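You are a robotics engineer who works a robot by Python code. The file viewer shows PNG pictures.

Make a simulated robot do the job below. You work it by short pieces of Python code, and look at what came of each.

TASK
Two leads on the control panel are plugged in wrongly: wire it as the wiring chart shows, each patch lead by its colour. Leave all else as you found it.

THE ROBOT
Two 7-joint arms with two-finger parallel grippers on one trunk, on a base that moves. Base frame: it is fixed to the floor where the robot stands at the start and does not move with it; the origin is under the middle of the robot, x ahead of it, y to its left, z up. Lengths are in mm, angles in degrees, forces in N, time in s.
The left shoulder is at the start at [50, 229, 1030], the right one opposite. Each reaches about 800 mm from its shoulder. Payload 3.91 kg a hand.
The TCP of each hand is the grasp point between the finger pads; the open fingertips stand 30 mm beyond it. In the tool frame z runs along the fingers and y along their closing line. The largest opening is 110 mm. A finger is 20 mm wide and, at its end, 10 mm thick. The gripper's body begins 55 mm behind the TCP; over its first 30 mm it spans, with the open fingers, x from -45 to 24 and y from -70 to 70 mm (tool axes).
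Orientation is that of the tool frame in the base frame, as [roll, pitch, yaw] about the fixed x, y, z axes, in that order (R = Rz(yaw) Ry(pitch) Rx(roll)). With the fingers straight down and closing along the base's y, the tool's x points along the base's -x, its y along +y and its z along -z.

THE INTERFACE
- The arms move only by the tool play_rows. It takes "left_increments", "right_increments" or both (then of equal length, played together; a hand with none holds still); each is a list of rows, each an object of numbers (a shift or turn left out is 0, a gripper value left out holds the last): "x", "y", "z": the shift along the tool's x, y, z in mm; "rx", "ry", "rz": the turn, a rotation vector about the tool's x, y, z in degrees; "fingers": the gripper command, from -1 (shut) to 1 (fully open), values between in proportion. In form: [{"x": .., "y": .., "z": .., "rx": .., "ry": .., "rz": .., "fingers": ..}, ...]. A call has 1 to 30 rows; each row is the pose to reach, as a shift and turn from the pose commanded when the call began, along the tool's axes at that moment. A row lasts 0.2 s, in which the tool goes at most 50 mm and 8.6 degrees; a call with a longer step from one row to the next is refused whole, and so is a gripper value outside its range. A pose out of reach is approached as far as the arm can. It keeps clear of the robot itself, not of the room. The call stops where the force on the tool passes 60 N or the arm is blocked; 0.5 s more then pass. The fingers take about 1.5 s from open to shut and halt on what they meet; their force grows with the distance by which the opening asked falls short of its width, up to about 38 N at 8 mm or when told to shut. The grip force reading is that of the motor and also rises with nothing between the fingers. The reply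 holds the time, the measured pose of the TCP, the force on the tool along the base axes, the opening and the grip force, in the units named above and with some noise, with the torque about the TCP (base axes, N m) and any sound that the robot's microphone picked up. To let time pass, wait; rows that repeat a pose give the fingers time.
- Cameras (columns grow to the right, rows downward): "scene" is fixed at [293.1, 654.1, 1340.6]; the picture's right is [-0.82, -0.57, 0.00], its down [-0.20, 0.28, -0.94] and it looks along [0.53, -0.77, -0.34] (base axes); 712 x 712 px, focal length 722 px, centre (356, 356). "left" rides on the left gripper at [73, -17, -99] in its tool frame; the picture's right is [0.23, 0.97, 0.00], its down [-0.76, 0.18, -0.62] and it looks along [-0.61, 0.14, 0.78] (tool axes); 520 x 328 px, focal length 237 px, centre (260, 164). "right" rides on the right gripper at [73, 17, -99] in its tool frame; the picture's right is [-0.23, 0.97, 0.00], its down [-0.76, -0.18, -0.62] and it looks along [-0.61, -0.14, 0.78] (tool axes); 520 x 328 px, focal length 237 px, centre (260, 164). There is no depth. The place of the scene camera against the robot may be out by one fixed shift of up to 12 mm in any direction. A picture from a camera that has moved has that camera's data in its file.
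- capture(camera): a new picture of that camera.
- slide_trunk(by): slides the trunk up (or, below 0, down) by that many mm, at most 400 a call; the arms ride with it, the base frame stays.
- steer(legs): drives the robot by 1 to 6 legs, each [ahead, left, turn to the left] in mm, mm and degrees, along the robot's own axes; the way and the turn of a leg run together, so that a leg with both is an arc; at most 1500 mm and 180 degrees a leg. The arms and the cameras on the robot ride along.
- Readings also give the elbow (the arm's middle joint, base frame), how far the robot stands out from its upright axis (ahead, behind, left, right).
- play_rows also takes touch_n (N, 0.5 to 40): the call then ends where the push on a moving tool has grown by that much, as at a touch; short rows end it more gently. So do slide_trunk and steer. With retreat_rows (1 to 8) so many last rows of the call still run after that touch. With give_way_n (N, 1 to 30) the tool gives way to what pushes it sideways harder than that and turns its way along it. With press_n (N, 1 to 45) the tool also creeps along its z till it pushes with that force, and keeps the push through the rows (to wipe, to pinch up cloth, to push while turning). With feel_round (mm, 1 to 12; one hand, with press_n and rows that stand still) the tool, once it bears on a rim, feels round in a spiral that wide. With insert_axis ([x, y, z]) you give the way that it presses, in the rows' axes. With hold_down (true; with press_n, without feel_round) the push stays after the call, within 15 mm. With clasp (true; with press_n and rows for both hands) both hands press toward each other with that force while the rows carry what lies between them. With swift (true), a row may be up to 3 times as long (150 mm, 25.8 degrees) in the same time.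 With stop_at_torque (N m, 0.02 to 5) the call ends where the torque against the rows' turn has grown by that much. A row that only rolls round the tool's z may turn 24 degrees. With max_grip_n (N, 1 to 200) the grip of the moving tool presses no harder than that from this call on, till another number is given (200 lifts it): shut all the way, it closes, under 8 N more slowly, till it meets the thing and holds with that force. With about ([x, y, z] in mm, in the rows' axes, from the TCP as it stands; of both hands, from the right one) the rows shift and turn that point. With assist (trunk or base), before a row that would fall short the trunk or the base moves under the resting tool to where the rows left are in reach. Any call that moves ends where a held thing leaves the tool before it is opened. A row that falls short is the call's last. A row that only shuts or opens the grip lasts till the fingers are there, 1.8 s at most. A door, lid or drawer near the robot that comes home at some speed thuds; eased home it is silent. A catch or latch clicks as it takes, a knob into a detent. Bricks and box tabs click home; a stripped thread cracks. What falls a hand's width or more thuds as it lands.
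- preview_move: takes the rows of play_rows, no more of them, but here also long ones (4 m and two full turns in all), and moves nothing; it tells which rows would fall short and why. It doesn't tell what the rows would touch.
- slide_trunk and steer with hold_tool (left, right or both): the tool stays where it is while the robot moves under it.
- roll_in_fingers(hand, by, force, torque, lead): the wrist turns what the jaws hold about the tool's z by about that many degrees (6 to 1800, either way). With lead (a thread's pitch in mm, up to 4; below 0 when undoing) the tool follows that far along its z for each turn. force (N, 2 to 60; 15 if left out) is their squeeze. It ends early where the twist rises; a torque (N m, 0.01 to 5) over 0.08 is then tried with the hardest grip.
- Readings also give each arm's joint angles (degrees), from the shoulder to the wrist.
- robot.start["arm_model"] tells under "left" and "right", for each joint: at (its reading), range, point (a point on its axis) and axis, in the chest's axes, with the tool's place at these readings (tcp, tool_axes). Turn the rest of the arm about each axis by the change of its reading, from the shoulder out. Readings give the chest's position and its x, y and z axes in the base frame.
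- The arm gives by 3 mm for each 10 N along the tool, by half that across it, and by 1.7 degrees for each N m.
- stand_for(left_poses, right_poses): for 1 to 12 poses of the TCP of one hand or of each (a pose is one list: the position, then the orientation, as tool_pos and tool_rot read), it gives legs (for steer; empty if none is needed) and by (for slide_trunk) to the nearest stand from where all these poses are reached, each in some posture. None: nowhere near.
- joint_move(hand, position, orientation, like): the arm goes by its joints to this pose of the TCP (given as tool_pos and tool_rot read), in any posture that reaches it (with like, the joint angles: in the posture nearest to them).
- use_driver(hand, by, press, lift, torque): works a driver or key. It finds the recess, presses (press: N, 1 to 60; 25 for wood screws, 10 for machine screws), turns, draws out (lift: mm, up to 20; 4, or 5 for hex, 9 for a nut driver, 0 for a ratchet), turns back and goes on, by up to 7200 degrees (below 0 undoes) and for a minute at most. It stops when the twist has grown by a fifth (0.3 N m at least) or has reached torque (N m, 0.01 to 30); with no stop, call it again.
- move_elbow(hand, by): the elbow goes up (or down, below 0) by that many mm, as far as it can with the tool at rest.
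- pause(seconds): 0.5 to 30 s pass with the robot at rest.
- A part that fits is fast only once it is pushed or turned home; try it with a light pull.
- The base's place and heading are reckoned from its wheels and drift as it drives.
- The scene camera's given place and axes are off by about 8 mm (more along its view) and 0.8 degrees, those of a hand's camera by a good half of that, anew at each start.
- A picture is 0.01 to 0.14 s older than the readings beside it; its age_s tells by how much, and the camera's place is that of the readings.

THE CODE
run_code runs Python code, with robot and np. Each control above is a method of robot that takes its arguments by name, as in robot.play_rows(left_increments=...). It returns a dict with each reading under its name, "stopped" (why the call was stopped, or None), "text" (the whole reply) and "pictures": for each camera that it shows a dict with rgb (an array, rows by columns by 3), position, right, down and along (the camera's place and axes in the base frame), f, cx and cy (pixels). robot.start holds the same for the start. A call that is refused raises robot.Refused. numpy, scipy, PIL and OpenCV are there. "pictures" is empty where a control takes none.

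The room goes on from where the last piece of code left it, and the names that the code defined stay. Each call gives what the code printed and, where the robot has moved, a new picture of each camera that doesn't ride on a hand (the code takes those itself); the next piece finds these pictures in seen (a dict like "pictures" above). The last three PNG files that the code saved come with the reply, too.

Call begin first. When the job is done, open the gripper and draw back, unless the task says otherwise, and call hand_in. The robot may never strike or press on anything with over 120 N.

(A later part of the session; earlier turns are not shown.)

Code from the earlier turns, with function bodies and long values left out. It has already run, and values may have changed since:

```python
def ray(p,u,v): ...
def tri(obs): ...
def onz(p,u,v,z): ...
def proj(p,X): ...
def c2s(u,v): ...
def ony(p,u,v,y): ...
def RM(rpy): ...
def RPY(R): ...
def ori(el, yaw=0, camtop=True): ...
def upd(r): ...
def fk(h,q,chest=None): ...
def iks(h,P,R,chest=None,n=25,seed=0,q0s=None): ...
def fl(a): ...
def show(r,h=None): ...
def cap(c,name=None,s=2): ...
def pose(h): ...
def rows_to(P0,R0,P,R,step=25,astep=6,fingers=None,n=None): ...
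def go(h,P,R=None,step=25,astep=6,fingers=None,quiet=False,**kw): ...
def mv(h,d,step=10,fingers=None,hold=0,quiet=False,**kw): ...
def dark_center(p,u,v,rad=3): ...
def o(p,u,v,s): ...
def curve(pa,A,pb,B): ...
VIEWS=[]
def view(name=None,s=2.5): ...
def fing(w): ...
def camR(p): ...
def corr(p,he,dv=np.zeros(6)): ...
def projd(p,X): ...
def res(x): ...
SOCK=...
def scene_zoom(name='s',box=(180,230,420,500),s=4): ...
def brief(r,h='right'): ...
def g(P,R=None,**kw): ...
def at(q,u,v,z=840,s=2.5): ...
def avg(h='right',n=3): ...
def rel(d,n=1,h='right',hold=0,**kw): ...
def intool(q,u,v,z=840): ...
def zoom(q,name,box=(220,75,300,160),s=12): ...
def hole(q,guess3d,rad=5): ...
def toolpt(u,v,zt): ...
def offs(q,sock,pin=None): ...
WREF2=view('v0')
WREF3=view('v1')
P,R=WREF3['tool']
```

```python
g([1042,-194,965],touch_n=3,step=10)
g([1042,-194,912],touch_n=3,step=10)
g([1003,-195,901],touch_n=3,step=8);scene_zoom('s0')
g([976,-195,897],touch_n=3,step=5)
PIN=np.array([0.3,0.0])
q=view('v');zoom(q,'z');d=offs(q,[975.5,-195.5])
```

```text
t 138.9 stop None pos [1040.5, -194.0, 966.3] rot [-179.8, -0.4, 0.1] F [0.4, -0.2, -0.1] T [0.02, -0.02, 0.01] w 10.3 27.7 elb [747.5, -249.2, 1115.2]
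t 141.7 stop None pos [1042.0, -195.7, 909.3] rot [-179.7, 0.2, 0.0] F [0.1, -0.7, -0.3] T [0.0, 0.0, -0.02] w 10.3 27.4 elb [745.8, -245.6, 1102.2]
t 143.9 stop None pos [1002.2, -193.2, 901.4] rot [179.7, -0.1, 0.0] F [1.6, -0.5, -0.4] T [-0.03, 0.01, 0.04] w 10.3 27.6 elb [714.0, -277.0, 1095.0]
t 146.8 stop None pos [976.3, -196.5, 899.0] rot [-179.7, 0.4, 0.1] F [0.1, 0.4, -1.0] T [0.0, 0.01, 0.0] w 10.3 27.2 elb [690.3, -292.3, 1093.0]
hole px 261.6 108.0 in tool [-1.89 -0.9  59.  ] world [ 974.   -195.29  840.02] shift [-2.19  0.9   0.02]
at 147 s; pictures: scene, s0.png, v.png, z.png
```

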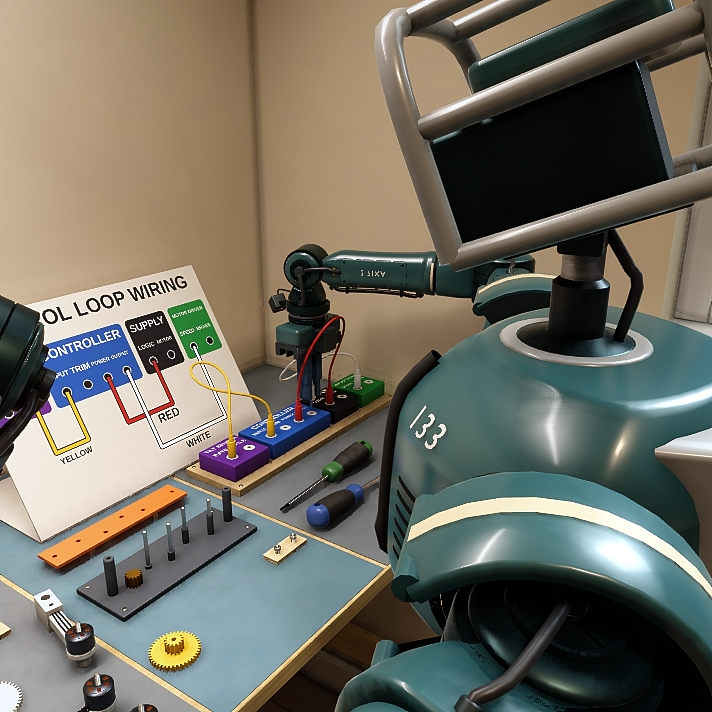

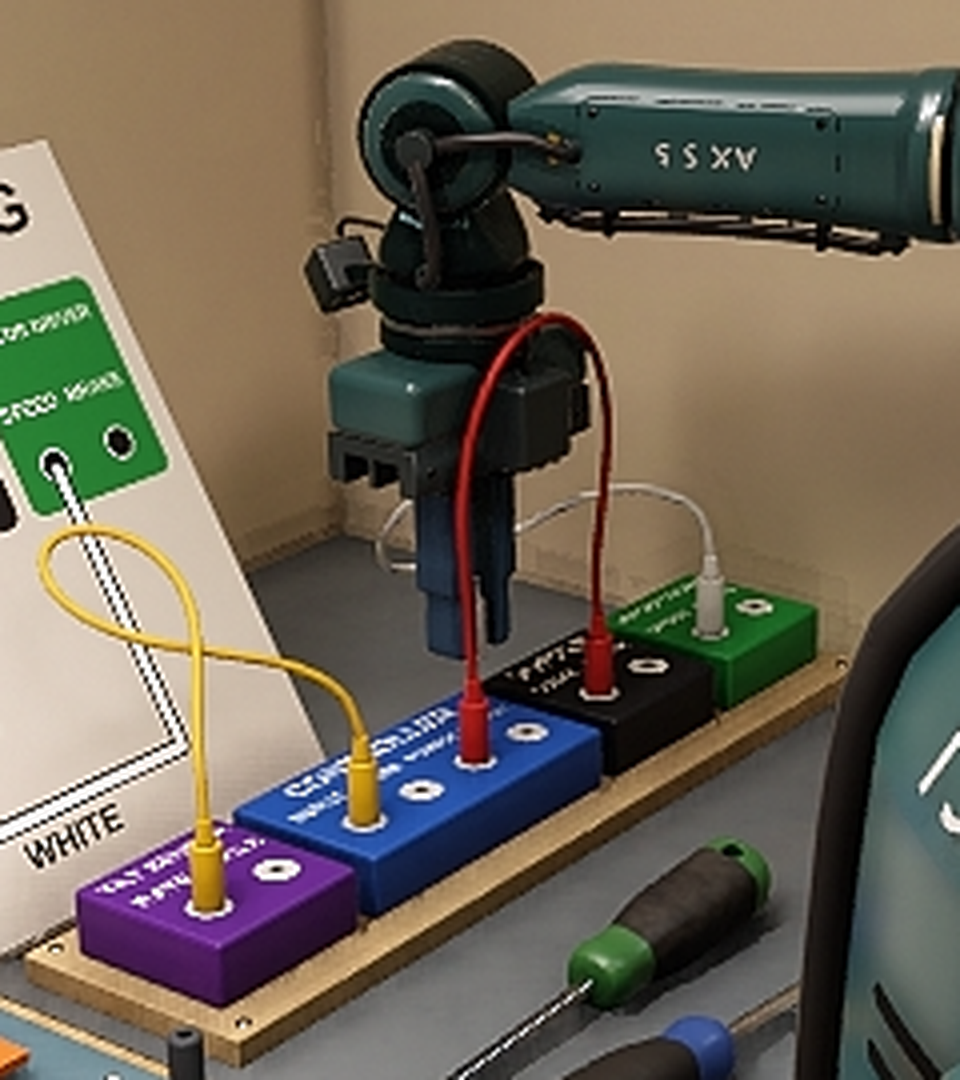

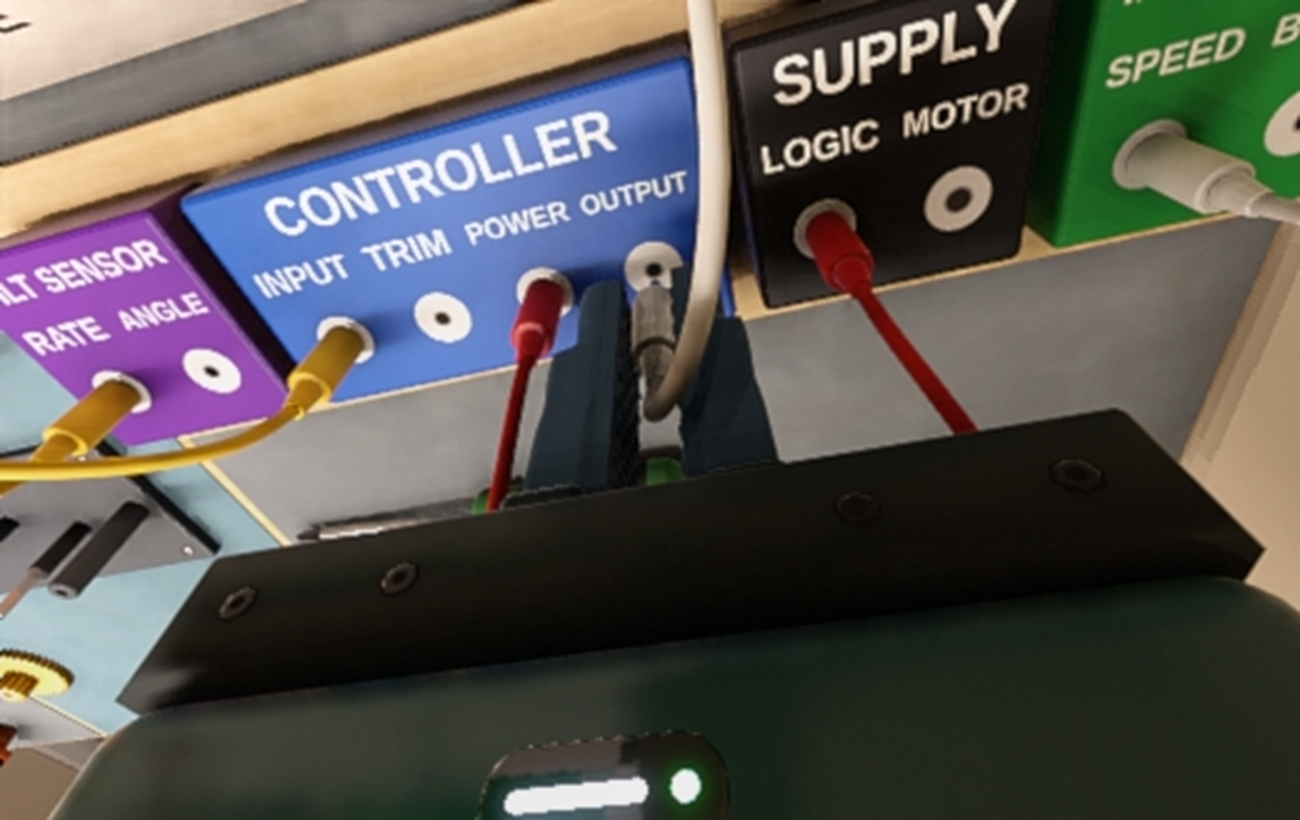

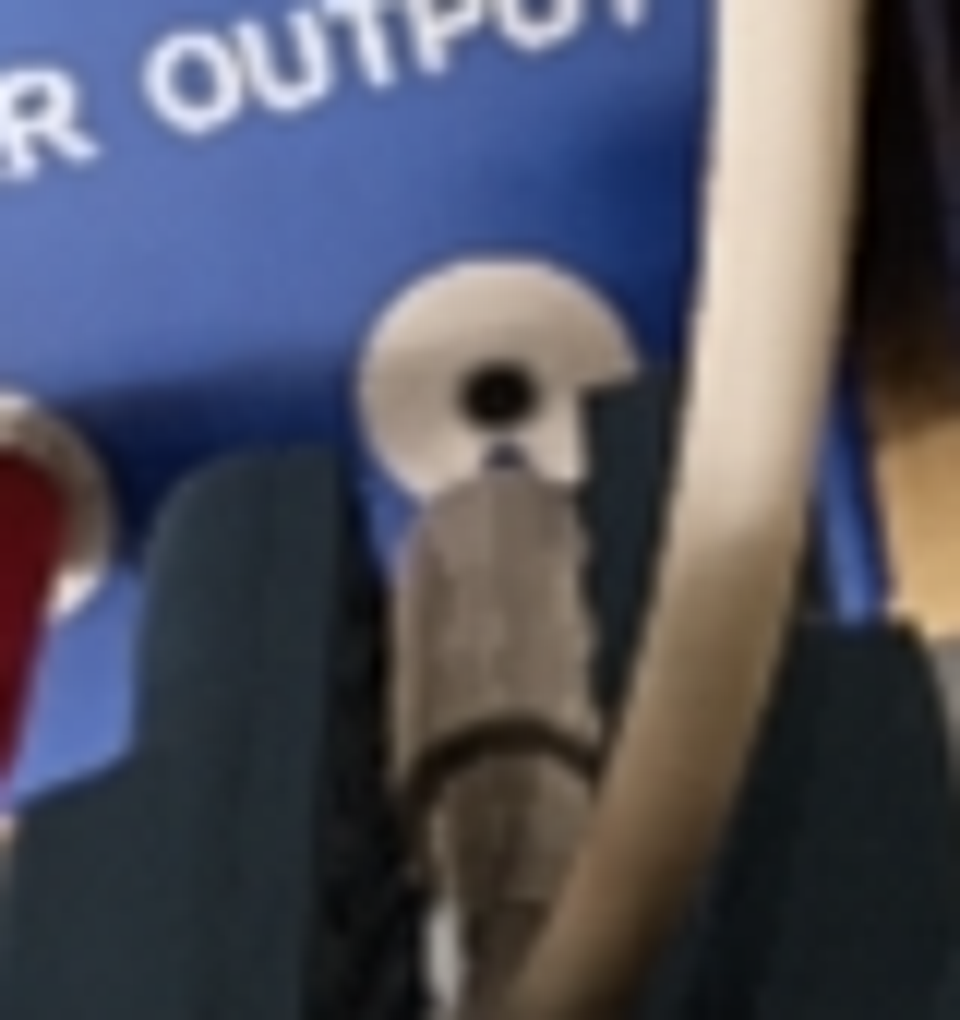

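```python
PIN=np.array([-0.1,-0.2])
rel([-1.2,0.5,-5.5],n=3,hold=1)
q=view();zoom(q,'z');d=offs(q,[975,-195.3])
```

```text
t 148.9 stop None pos [974.2, -194.5, 892.3] rot [-179.7, 0.4, 0.2] F [0.0, 0.6, 0.3] T [-0.01, 0.0, 0.01] w 10.3 27.3 elb [690.0, -293.4, 1090.9]
hole px 263.0 109.5 in tool [-0.13  0.43 52.3 ] world [ 973.7  -194.66  840.  ] shift [-0.03 -0.63 -0.  ]
at 149 s; pictures: scene, z.png
```

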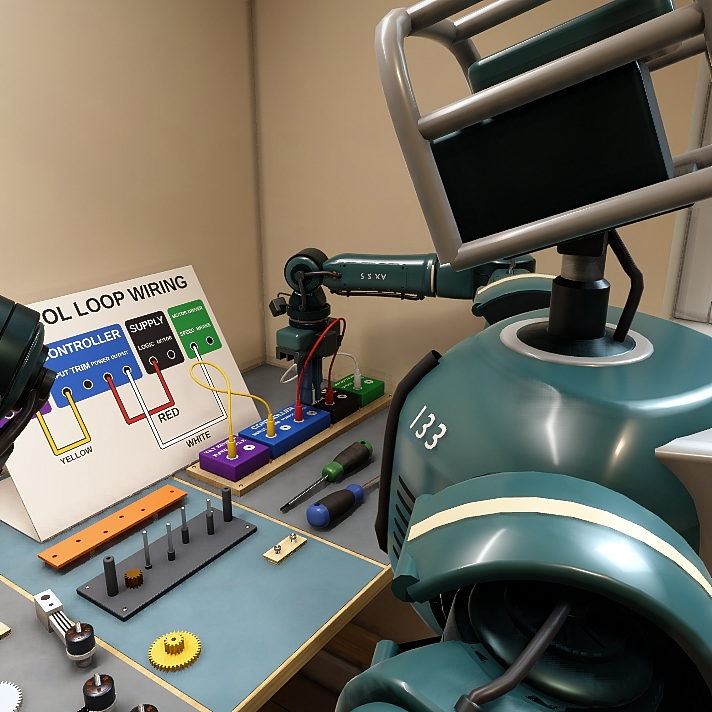

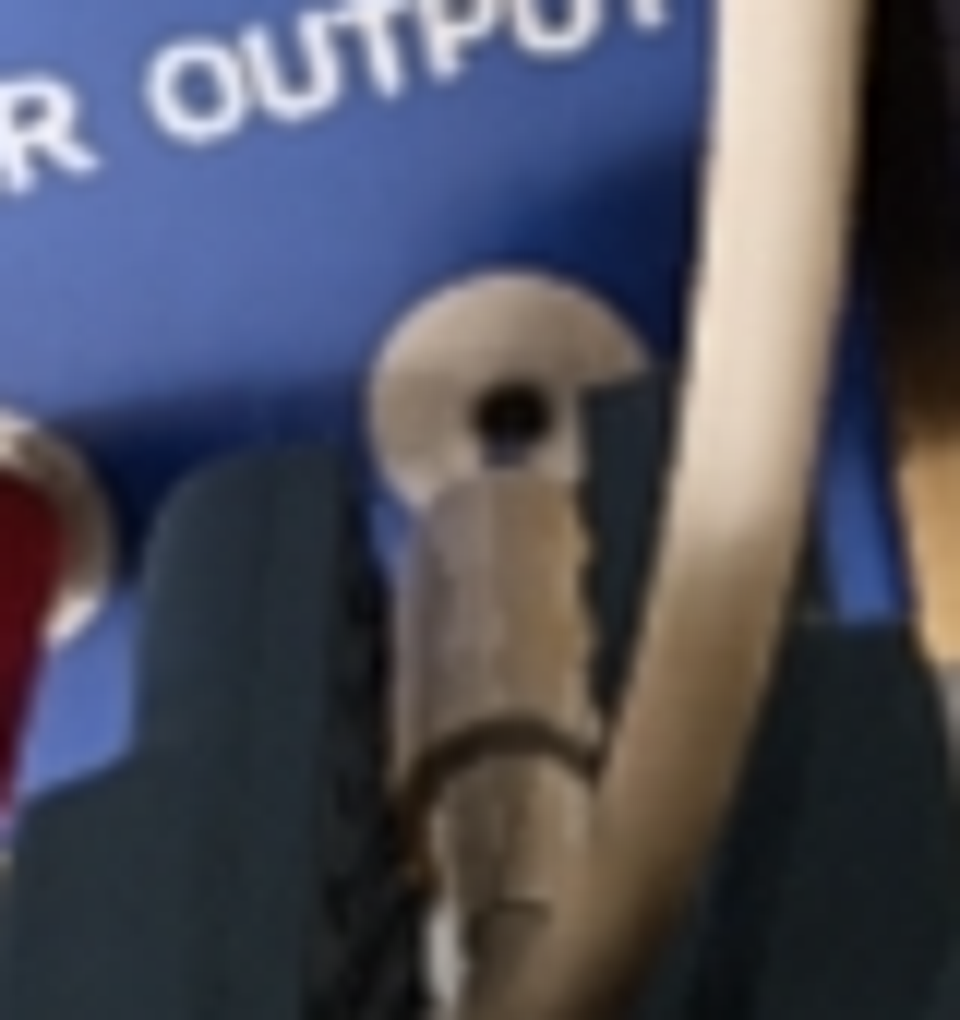

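```python
r=rel([0,-0.4,-9],n=9,touch_n=6)
if r['stopped'] is None and r['right_tool_pos'][2]<886:
    r=rel([0,0,-15.5],n=12,touch_n=16)
    avg(n=1)
q=view('v');zoom(q,'z')
```

```text
t 151.1 stop None pos [975.0, -195.5, 884.1] rot [-179.7, 0.4, 0.1] F [0.3, 0.5, 3.3] T [0.03, 0.0, -0.04] w 10.3 27.5 elb [692.3, -296.2, 1088.1]
t 153.7 stop None pos [974.3, -194.9, 874.0] rot [-179.8, 0.2, 0.0] F [-0.9, -1.0, 12.8] T [-0.04, 0.04, 0.05] w 10.3 27.5 elb [691.2, -292.1, 1086.1]
['heard: snap']
avg [ 974.3 -194.9  873.9] [-179.8    0.2    0. ] [-1.31 -1.16 12.38]
at 154 s; pictures: scene, v.png, z.png
```

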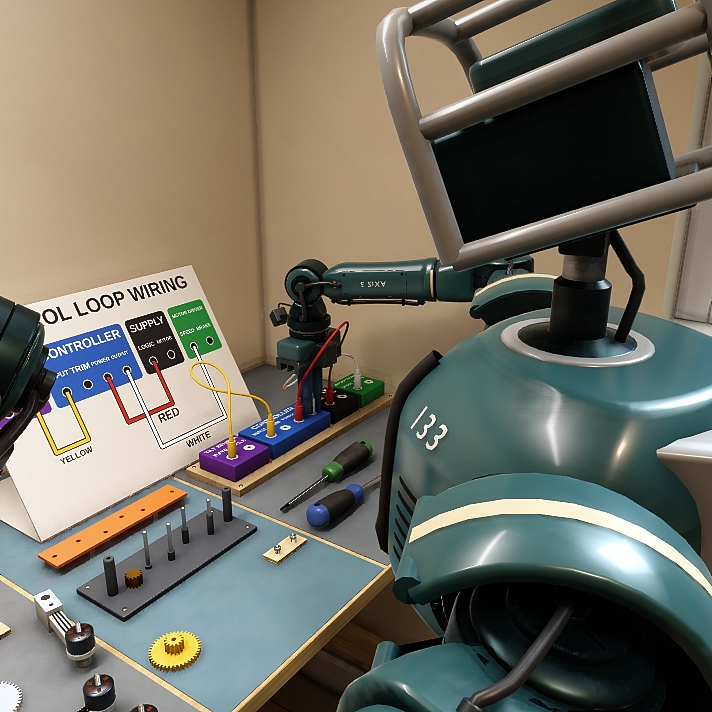

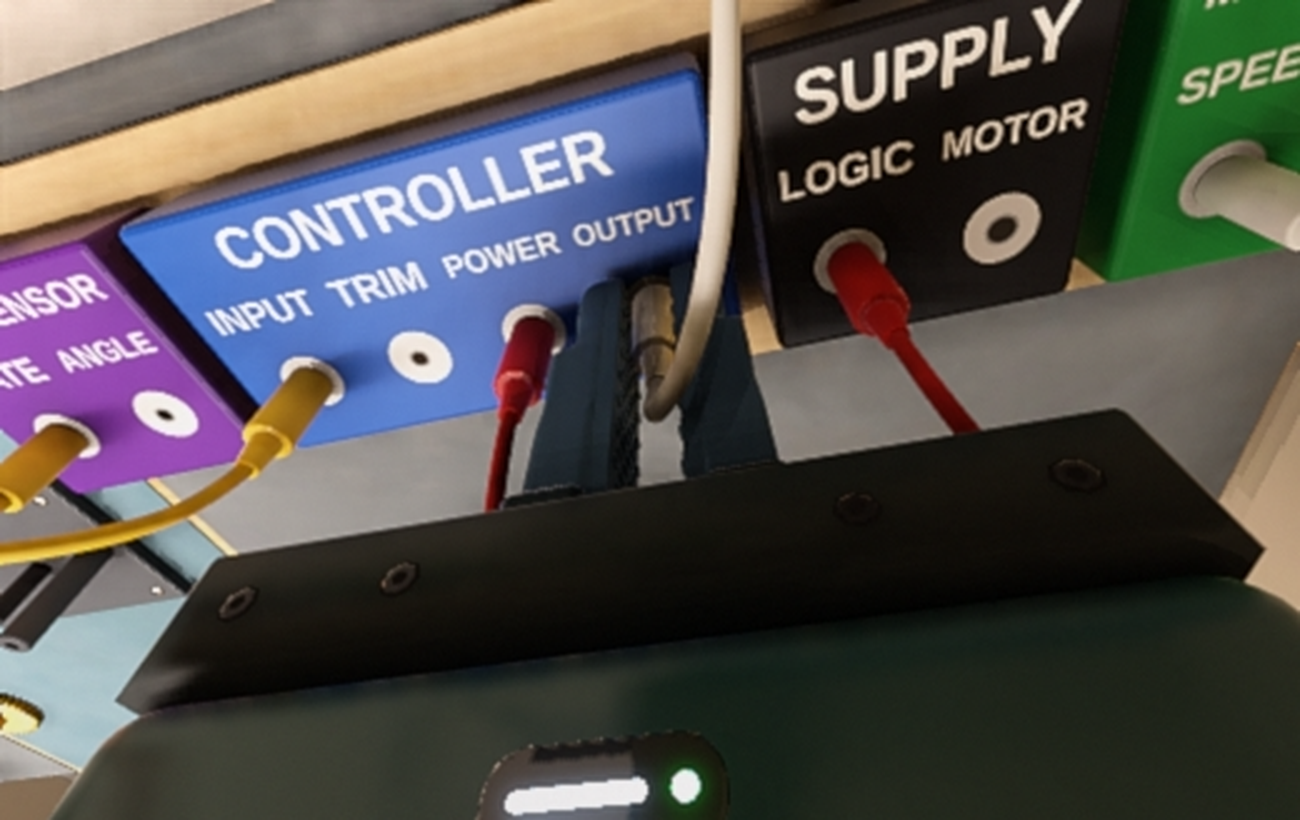

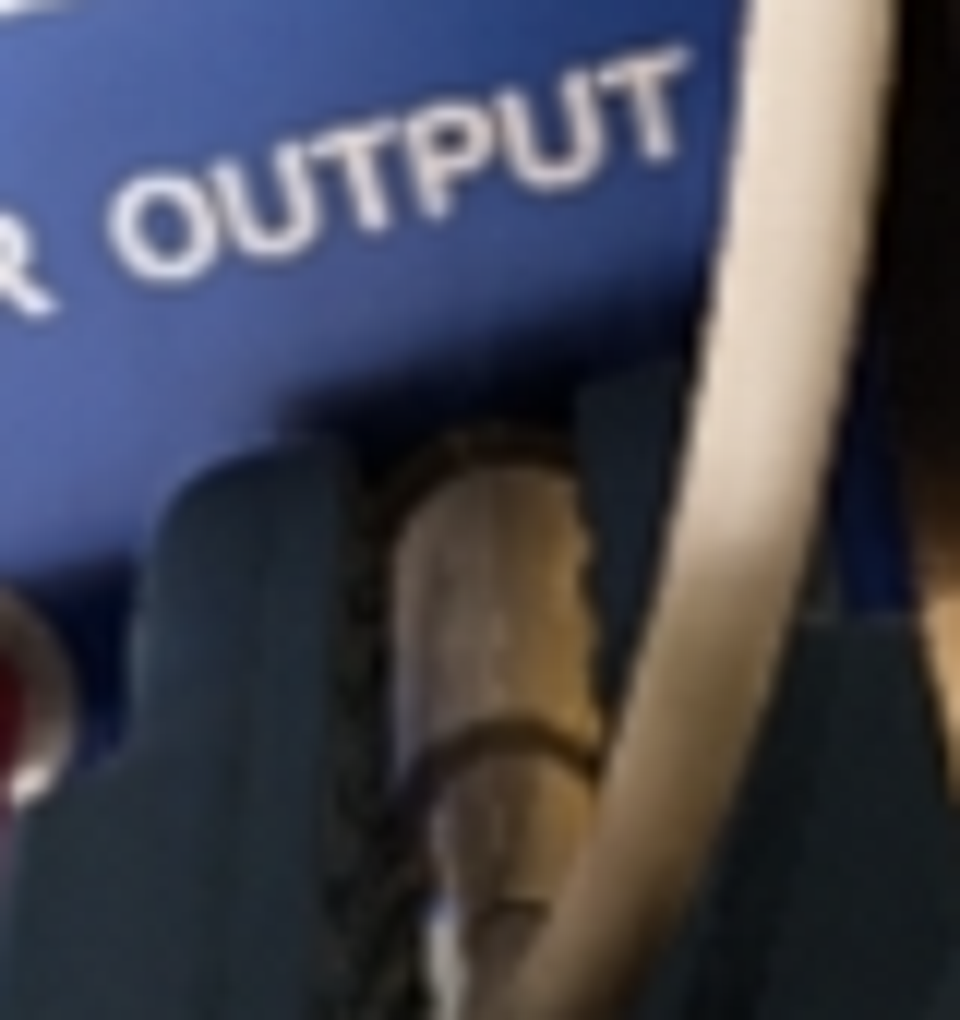

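```python
rel([0,0,4.5],n=2,hold=1)
brief(robot.play_rows(right_increments=[{'fingers':fing(23)}]*2))
g([985,-195,888],touch_n=3,step=5)
g([1015,-195,905],touch_n=3,step=6);view('v0')
g([1044,-195,915],touch_n=3,step=6);view('v1');scene_zoom('s1');
```

```text
t 154.9 stop None pos [974.5, -194.9, 873.9] rot [-179.8, 0.2, 0.1] F [-1.8, -0.7, 5.2] T [-0.03, 0.03, 0.03] w 10.3 27.5 elb [690.8, -287.8, 1085.3]
t 156.1 stop None pos [974.4, -195.1, 874.1] rot [-179.8, 0.2, 0.1] F [-0.06, 0.02, -0.03] T [0.01, -0.02, 0.01] w 22.5 0.1 elb [693.5, -290.4, 1086.7]
t 157.3 stop None pos [986.3, -196.9, 885.8] rot [179.7, 0.0, 0.1] F [-0.4, -0.4, 0.1] T [0.0, -0.01, 0.01] w 22.5 0.0 elb [701.0, -286.8, 1089.7]
t 159.2 stop None pos [1016.5, -194.2, 905.3] rot [179.9, 0.0, 0.0] F [0.4, 0.8, 0.6] T [-0.02, -0.01, -0.01] w 22.7 0.1 elb [725.4, -268.3, 1095.9]
t 160.8 stop None pos [1042.8, -194.6, 915.3] rot [-179.7, 0.0, 0.0] F [-0.1, -0.5, 0.1] T [0.0, -0.01, 0.01] w 22.7 0.1 elb [749.3, -245.5, 1101.1]
at 161 s; pictures: scene, v0.png, v1.png, s1.png
```

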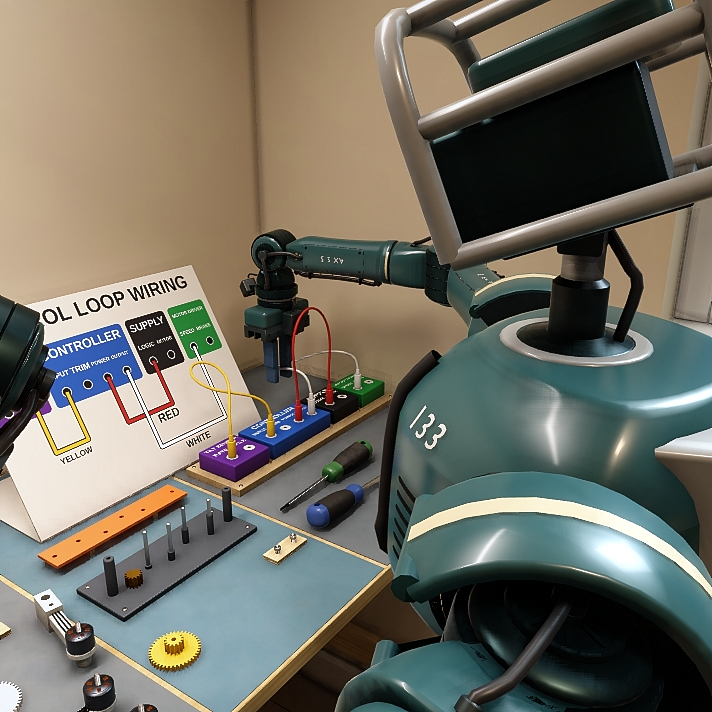

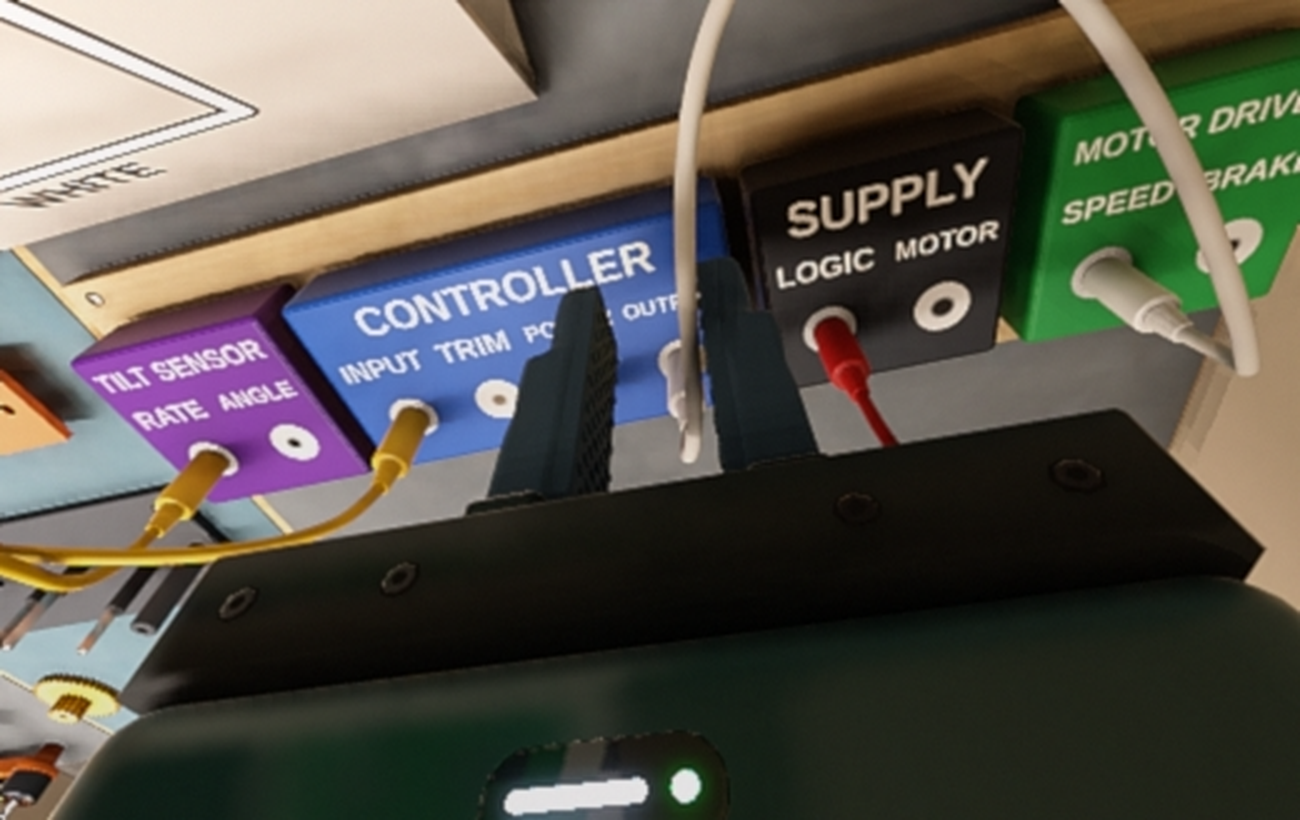

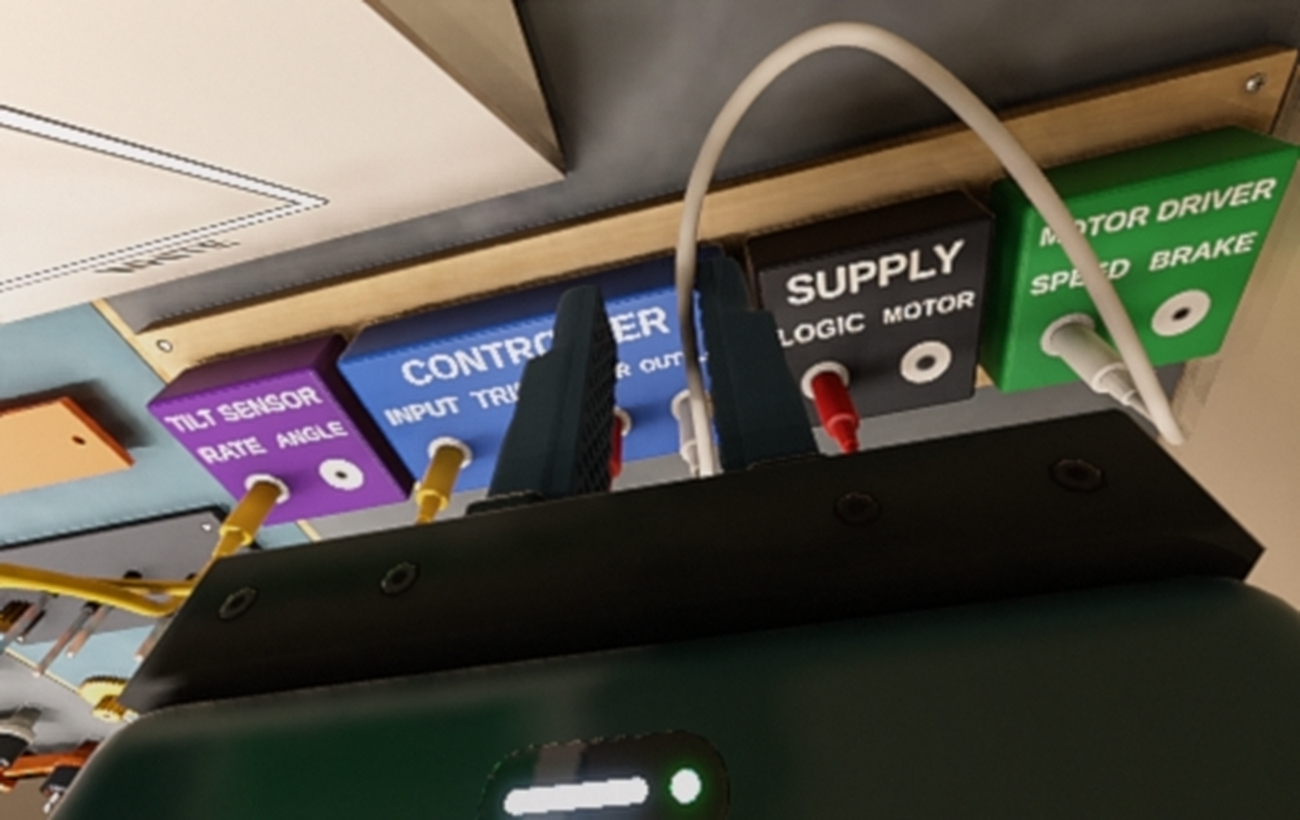

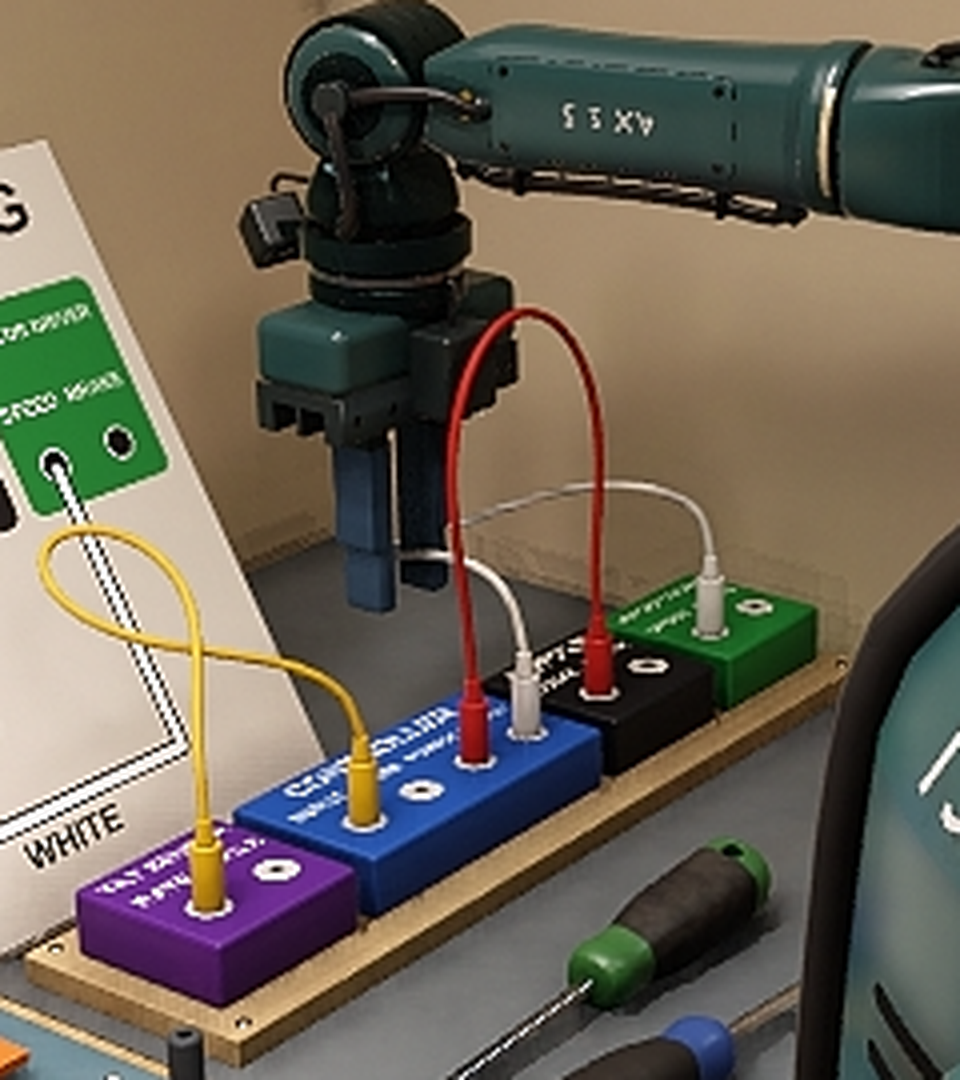

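```python
g([1042,-195,980],touch_n=3,step=10)
g([1035,-190,1045],step=20)
g([1010,-70,1050],step=25)
g([930,-7,1030],step=25)
g([930,-7,940],step=15)
g([935,-7,880],touch_n=4,step=10)
view('v1');scene_zoom('s1',(160,230,400,500));
```

```text
t 163.8 stop None pos [1039.6, -195.2, 979.8] rot [-179.7, -0.2, -0.1] F [-0.6, -0.1, 0.1] T [-0.01, -0.01, 0.01] w 22.9 0.0 elb [749.7, -244.4, 1117.0]
t 165.1 stop None pos [1036.6, -188.0, 1044.8] rot [179.8, 0.0, 0.0] F [0.2, -0.7, 0.0] T [0.01, 0.03, -0.01] w 22.9 0.0 elb [756.9, -234.2, 1138.4]
t 166.6 stop None pos [1009.5, -70.6, 1048.6] rot [179.6, 0.1, -0.1] F [-0.7, -0.3, -0.1] T [0.01, -0.02, -0.02] w 22.9 0.0 elb [766.5, -219.3, 1142.3]
t 168.1 stop None pos [930.8, -8.7, 1031.4] rot [-179.4, 0.0, 0.0] F [-1.0, 0.0, -0.8] T [0.02, 0.01, -0.04] w 22.9 0.0 elb [751.6, -237.9, 1133.1]
t 169.9 stop None pos [931.3, -6.7, 940.4] rot [179.7, -0.1, -0.1] F [-0.3, -0.1, 0.0] T [-0.01, -0.02, -0.03] w 22.9 0.1 elb [752.8, -244.6, 1113.7]
t 172.8 stop None pos [932.5, -6.3, 879.7] rot [179.7, -0.1, -0.1] F [0.0, 0.8, 0.9] T [-0.01, 0.01, -0.05] w 22.9 0.1 elb [752.1, -245.7, 1096.7]
at 173 s; pictures: scene, v1.png, s1.png
```

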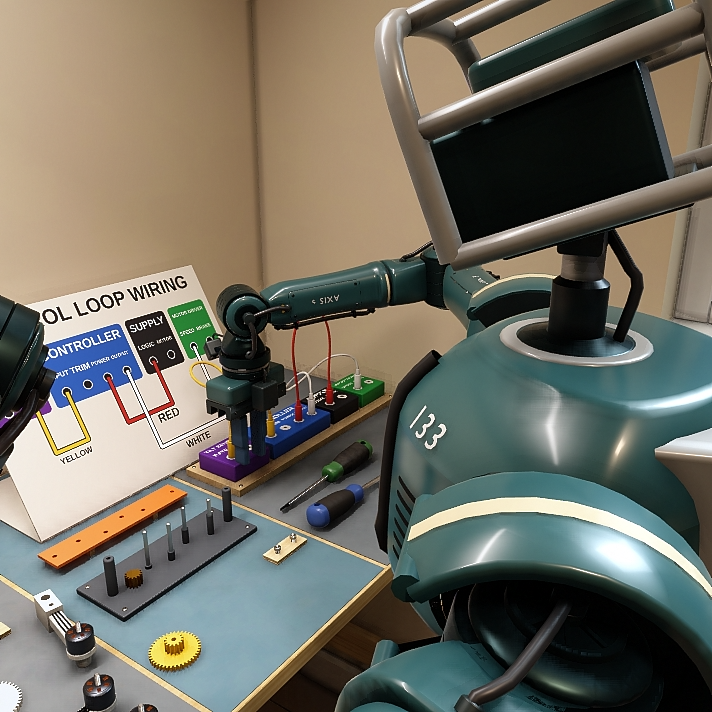

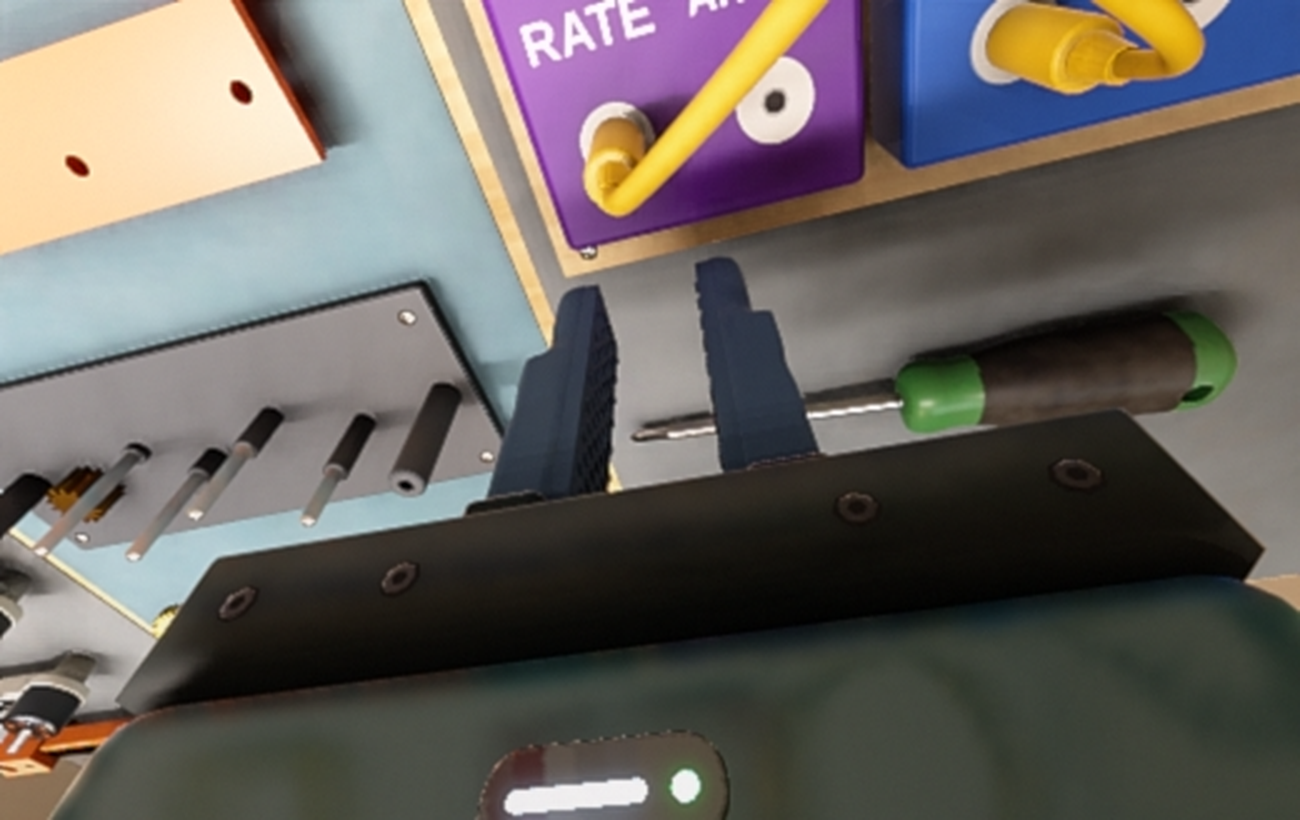

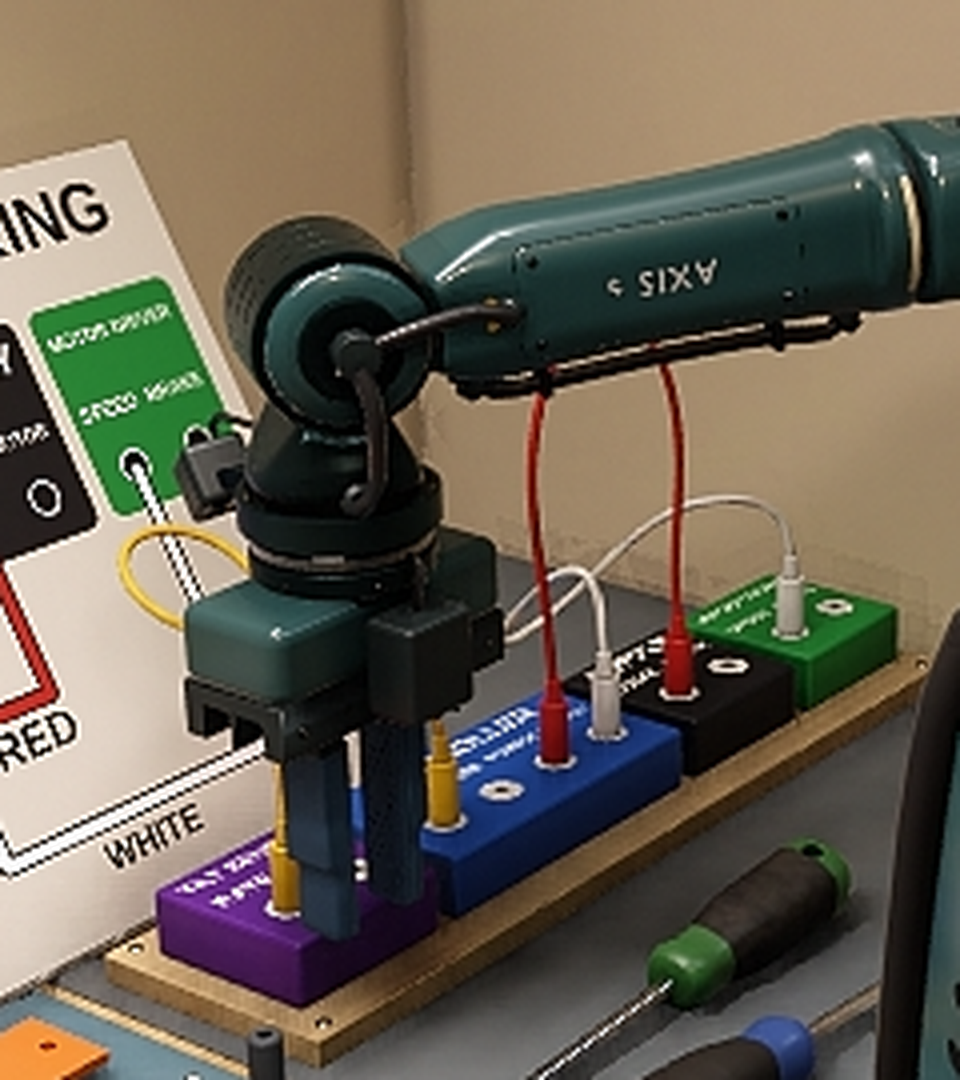

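```python
q=VIEWS[-1];P,R=q['tool'];print('rate',P+R@toolpt(617/2.5,140/2.5,P[2]-840),'angle',P+R@toolpt(775/2.5,100/2.5,P[2]-840))
g([955,-6.5,876],touch_n=4,step=6)
g([971.7,-6.5,875],touch_n=4,step=4)
q=view('v');zoom(q,'z')
```

```text
rate [972.53  -6.33 840.07] angle [972.6  -42.04 840.26]
t 174.1 stop None pos [955.8, -5.2, 875.4] rot [-179.8, 0.3, -0.1] F [-0.3, 0.0, -0.3] T [-0.05, 0.04, 0.05] w 22.9 0.1 elb [763.1, -231.9, 1097.1]
t 175.4 stop None pos [973.3, -7.5, 876.5] rot [-180.0, -0.1, 0.2] F [0.3, -0.5, -0.3] T [0.03, 0.0, 0.01] w 22.9 0.0 elb [769.2, -228.2, 1097.7]
at 175 s; pictures: scene, v.png, z.png
```

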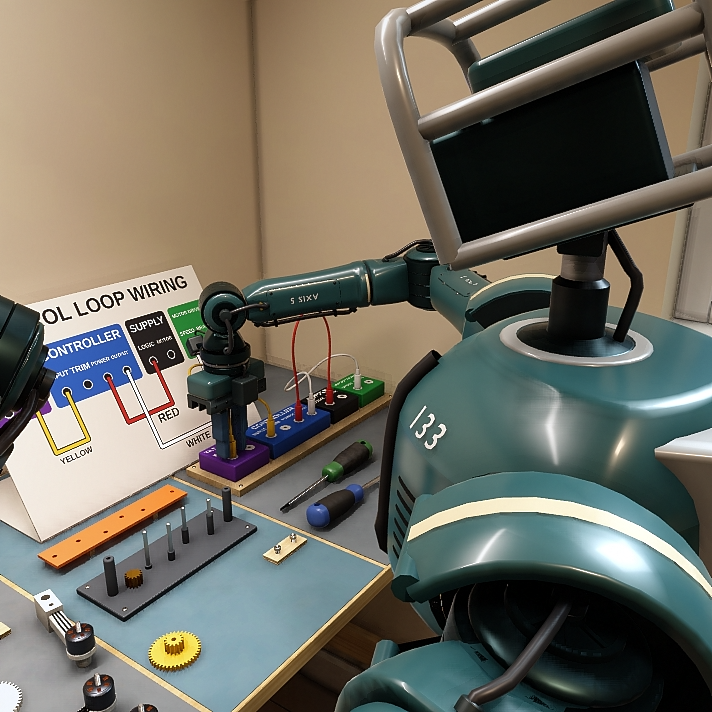

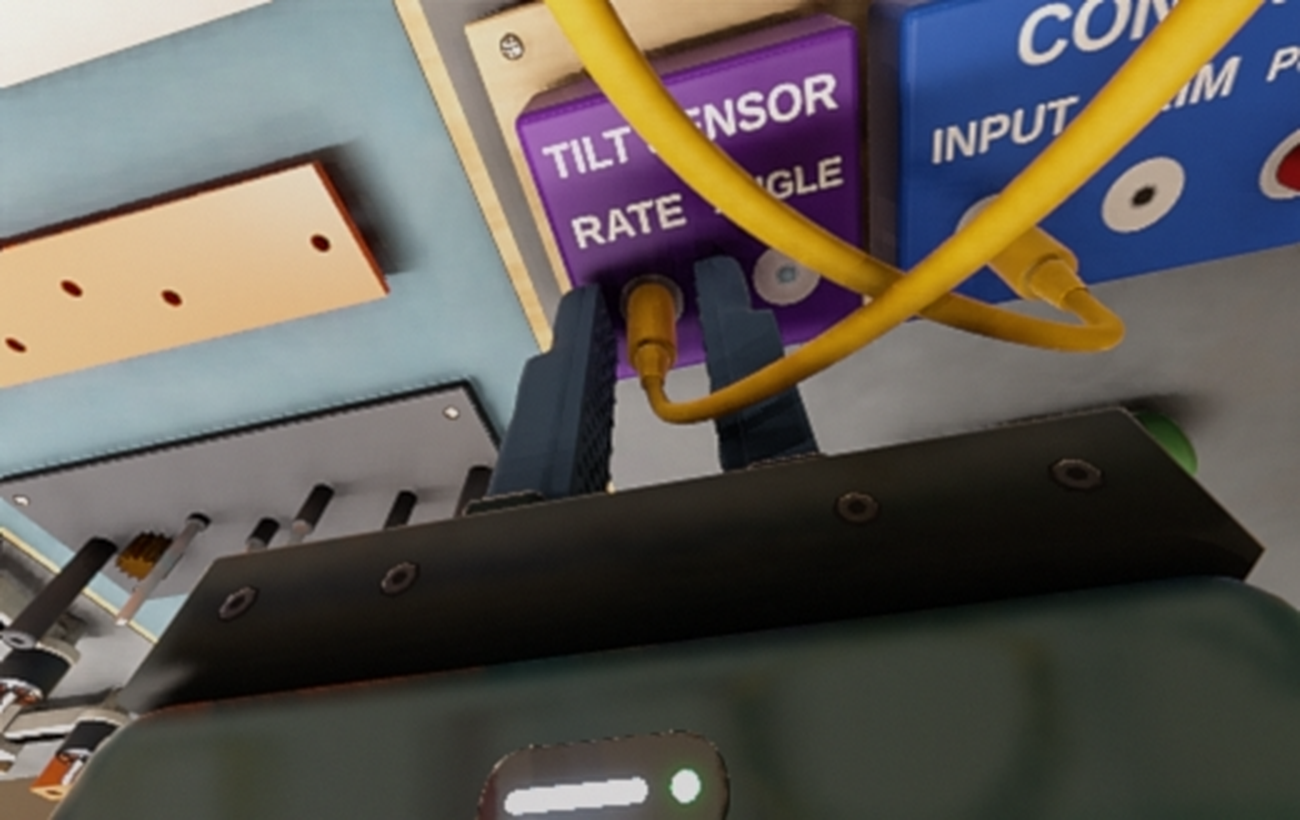

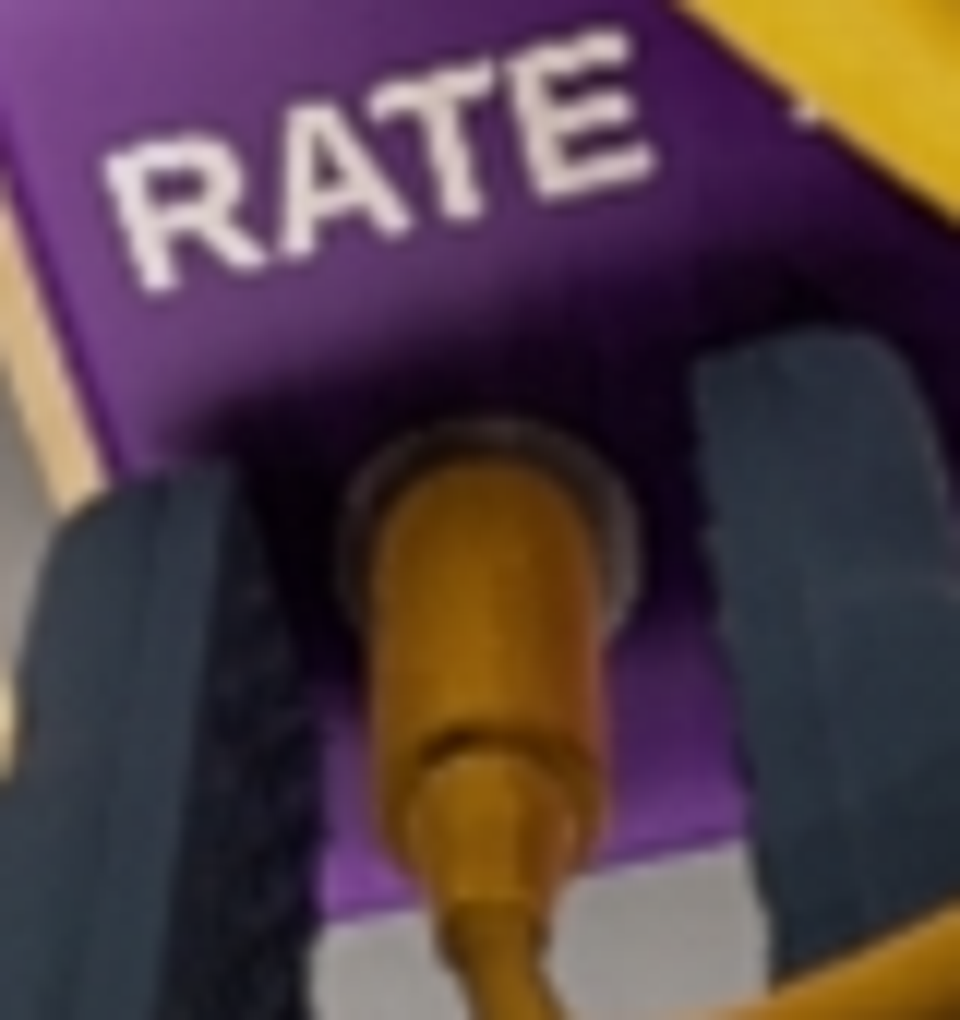

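```python
rel([-1.2,0.7,-1.2],n=1,hold=2)
brief(robot.play_rows(right_increments=[{'fingers':-1}]*2,max_grip_n=30))
G3=avg(n=1)
r=rel([0,0,17],n=8,hold=1)
YREF=view();zoom(YREF,'z0');P,R=YREF['tool'];print(toolpt(*hole(YREF,[*SOCK['rate'],840]),P[2]-840))
rel([0,0,8],n=2)
g([G3[0][0]+0.6,G3[0][1]-35.8,897],touch_n=4,step=6)
q=view('v');zoom(q,'z');d=offs(q,SOCK['angle'])
```

```text
t 176.1 stop None pos [969.8, -6.9, 874.0] rot [-179.9, 0.0, 0.3] F [0.18, 0.17, -0.24] T [-0.01, 0.01, 0.03] w 22.9 0.1 elb [768.7, -229.2, 1096.5]
t 177.3 stop None pos [969.8, -6.8, 874.0] rot [-179.8, 0.1, 0.3] F [-0.47, 0.56, 0.26] T [0.03, 0.02, 0.01] w 10.6 27.7 elb [768.7, -229.2, 1096.5]
avg [969.8  -6.9 874. ] [-179.8    0.1    0.3] [-0.48  0.01 -0.17]
t 180.0 stop None pos [969.9, -7.6, 890.0] rot [-179.9, 0.1, 0.3] F [-0.1, 0.1, -1.0] T [0.03, 0.02, -0.03] w 10.6 27.4 elb [767.5, -227.1, 1105.4]
['heard: pop']
[ 1.78 -1.22 50.  ]
t 180.7 stop None pos [968.6, -8.3, 899.8] rot [-179.8, 0.0, 0.3] F [-0.6, 0.0, 0.7] T [0.01, 0.02, -0.02] w 10.6 28.4 elb [763.8, -227.5, 1106.3]
t 182.6 stop None pos [973.7, -41.4, 897.4] rot [-179.9, 0.0, 0.3] F [0.0, 0.5, 0.1] T [0.03, 0.03, -0.03] w 10.6 29.0 elb [751.5, -248.9, 1102.1]
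hole px 264.9 105.8 in tool [-0.06  1.97 57.4 ] world [973.65 -43.27 840.  ] shift [ 0.05 -2.17 -0.  ]
at 183 s; pictures: scene, z0.png, v.png, z.png
```

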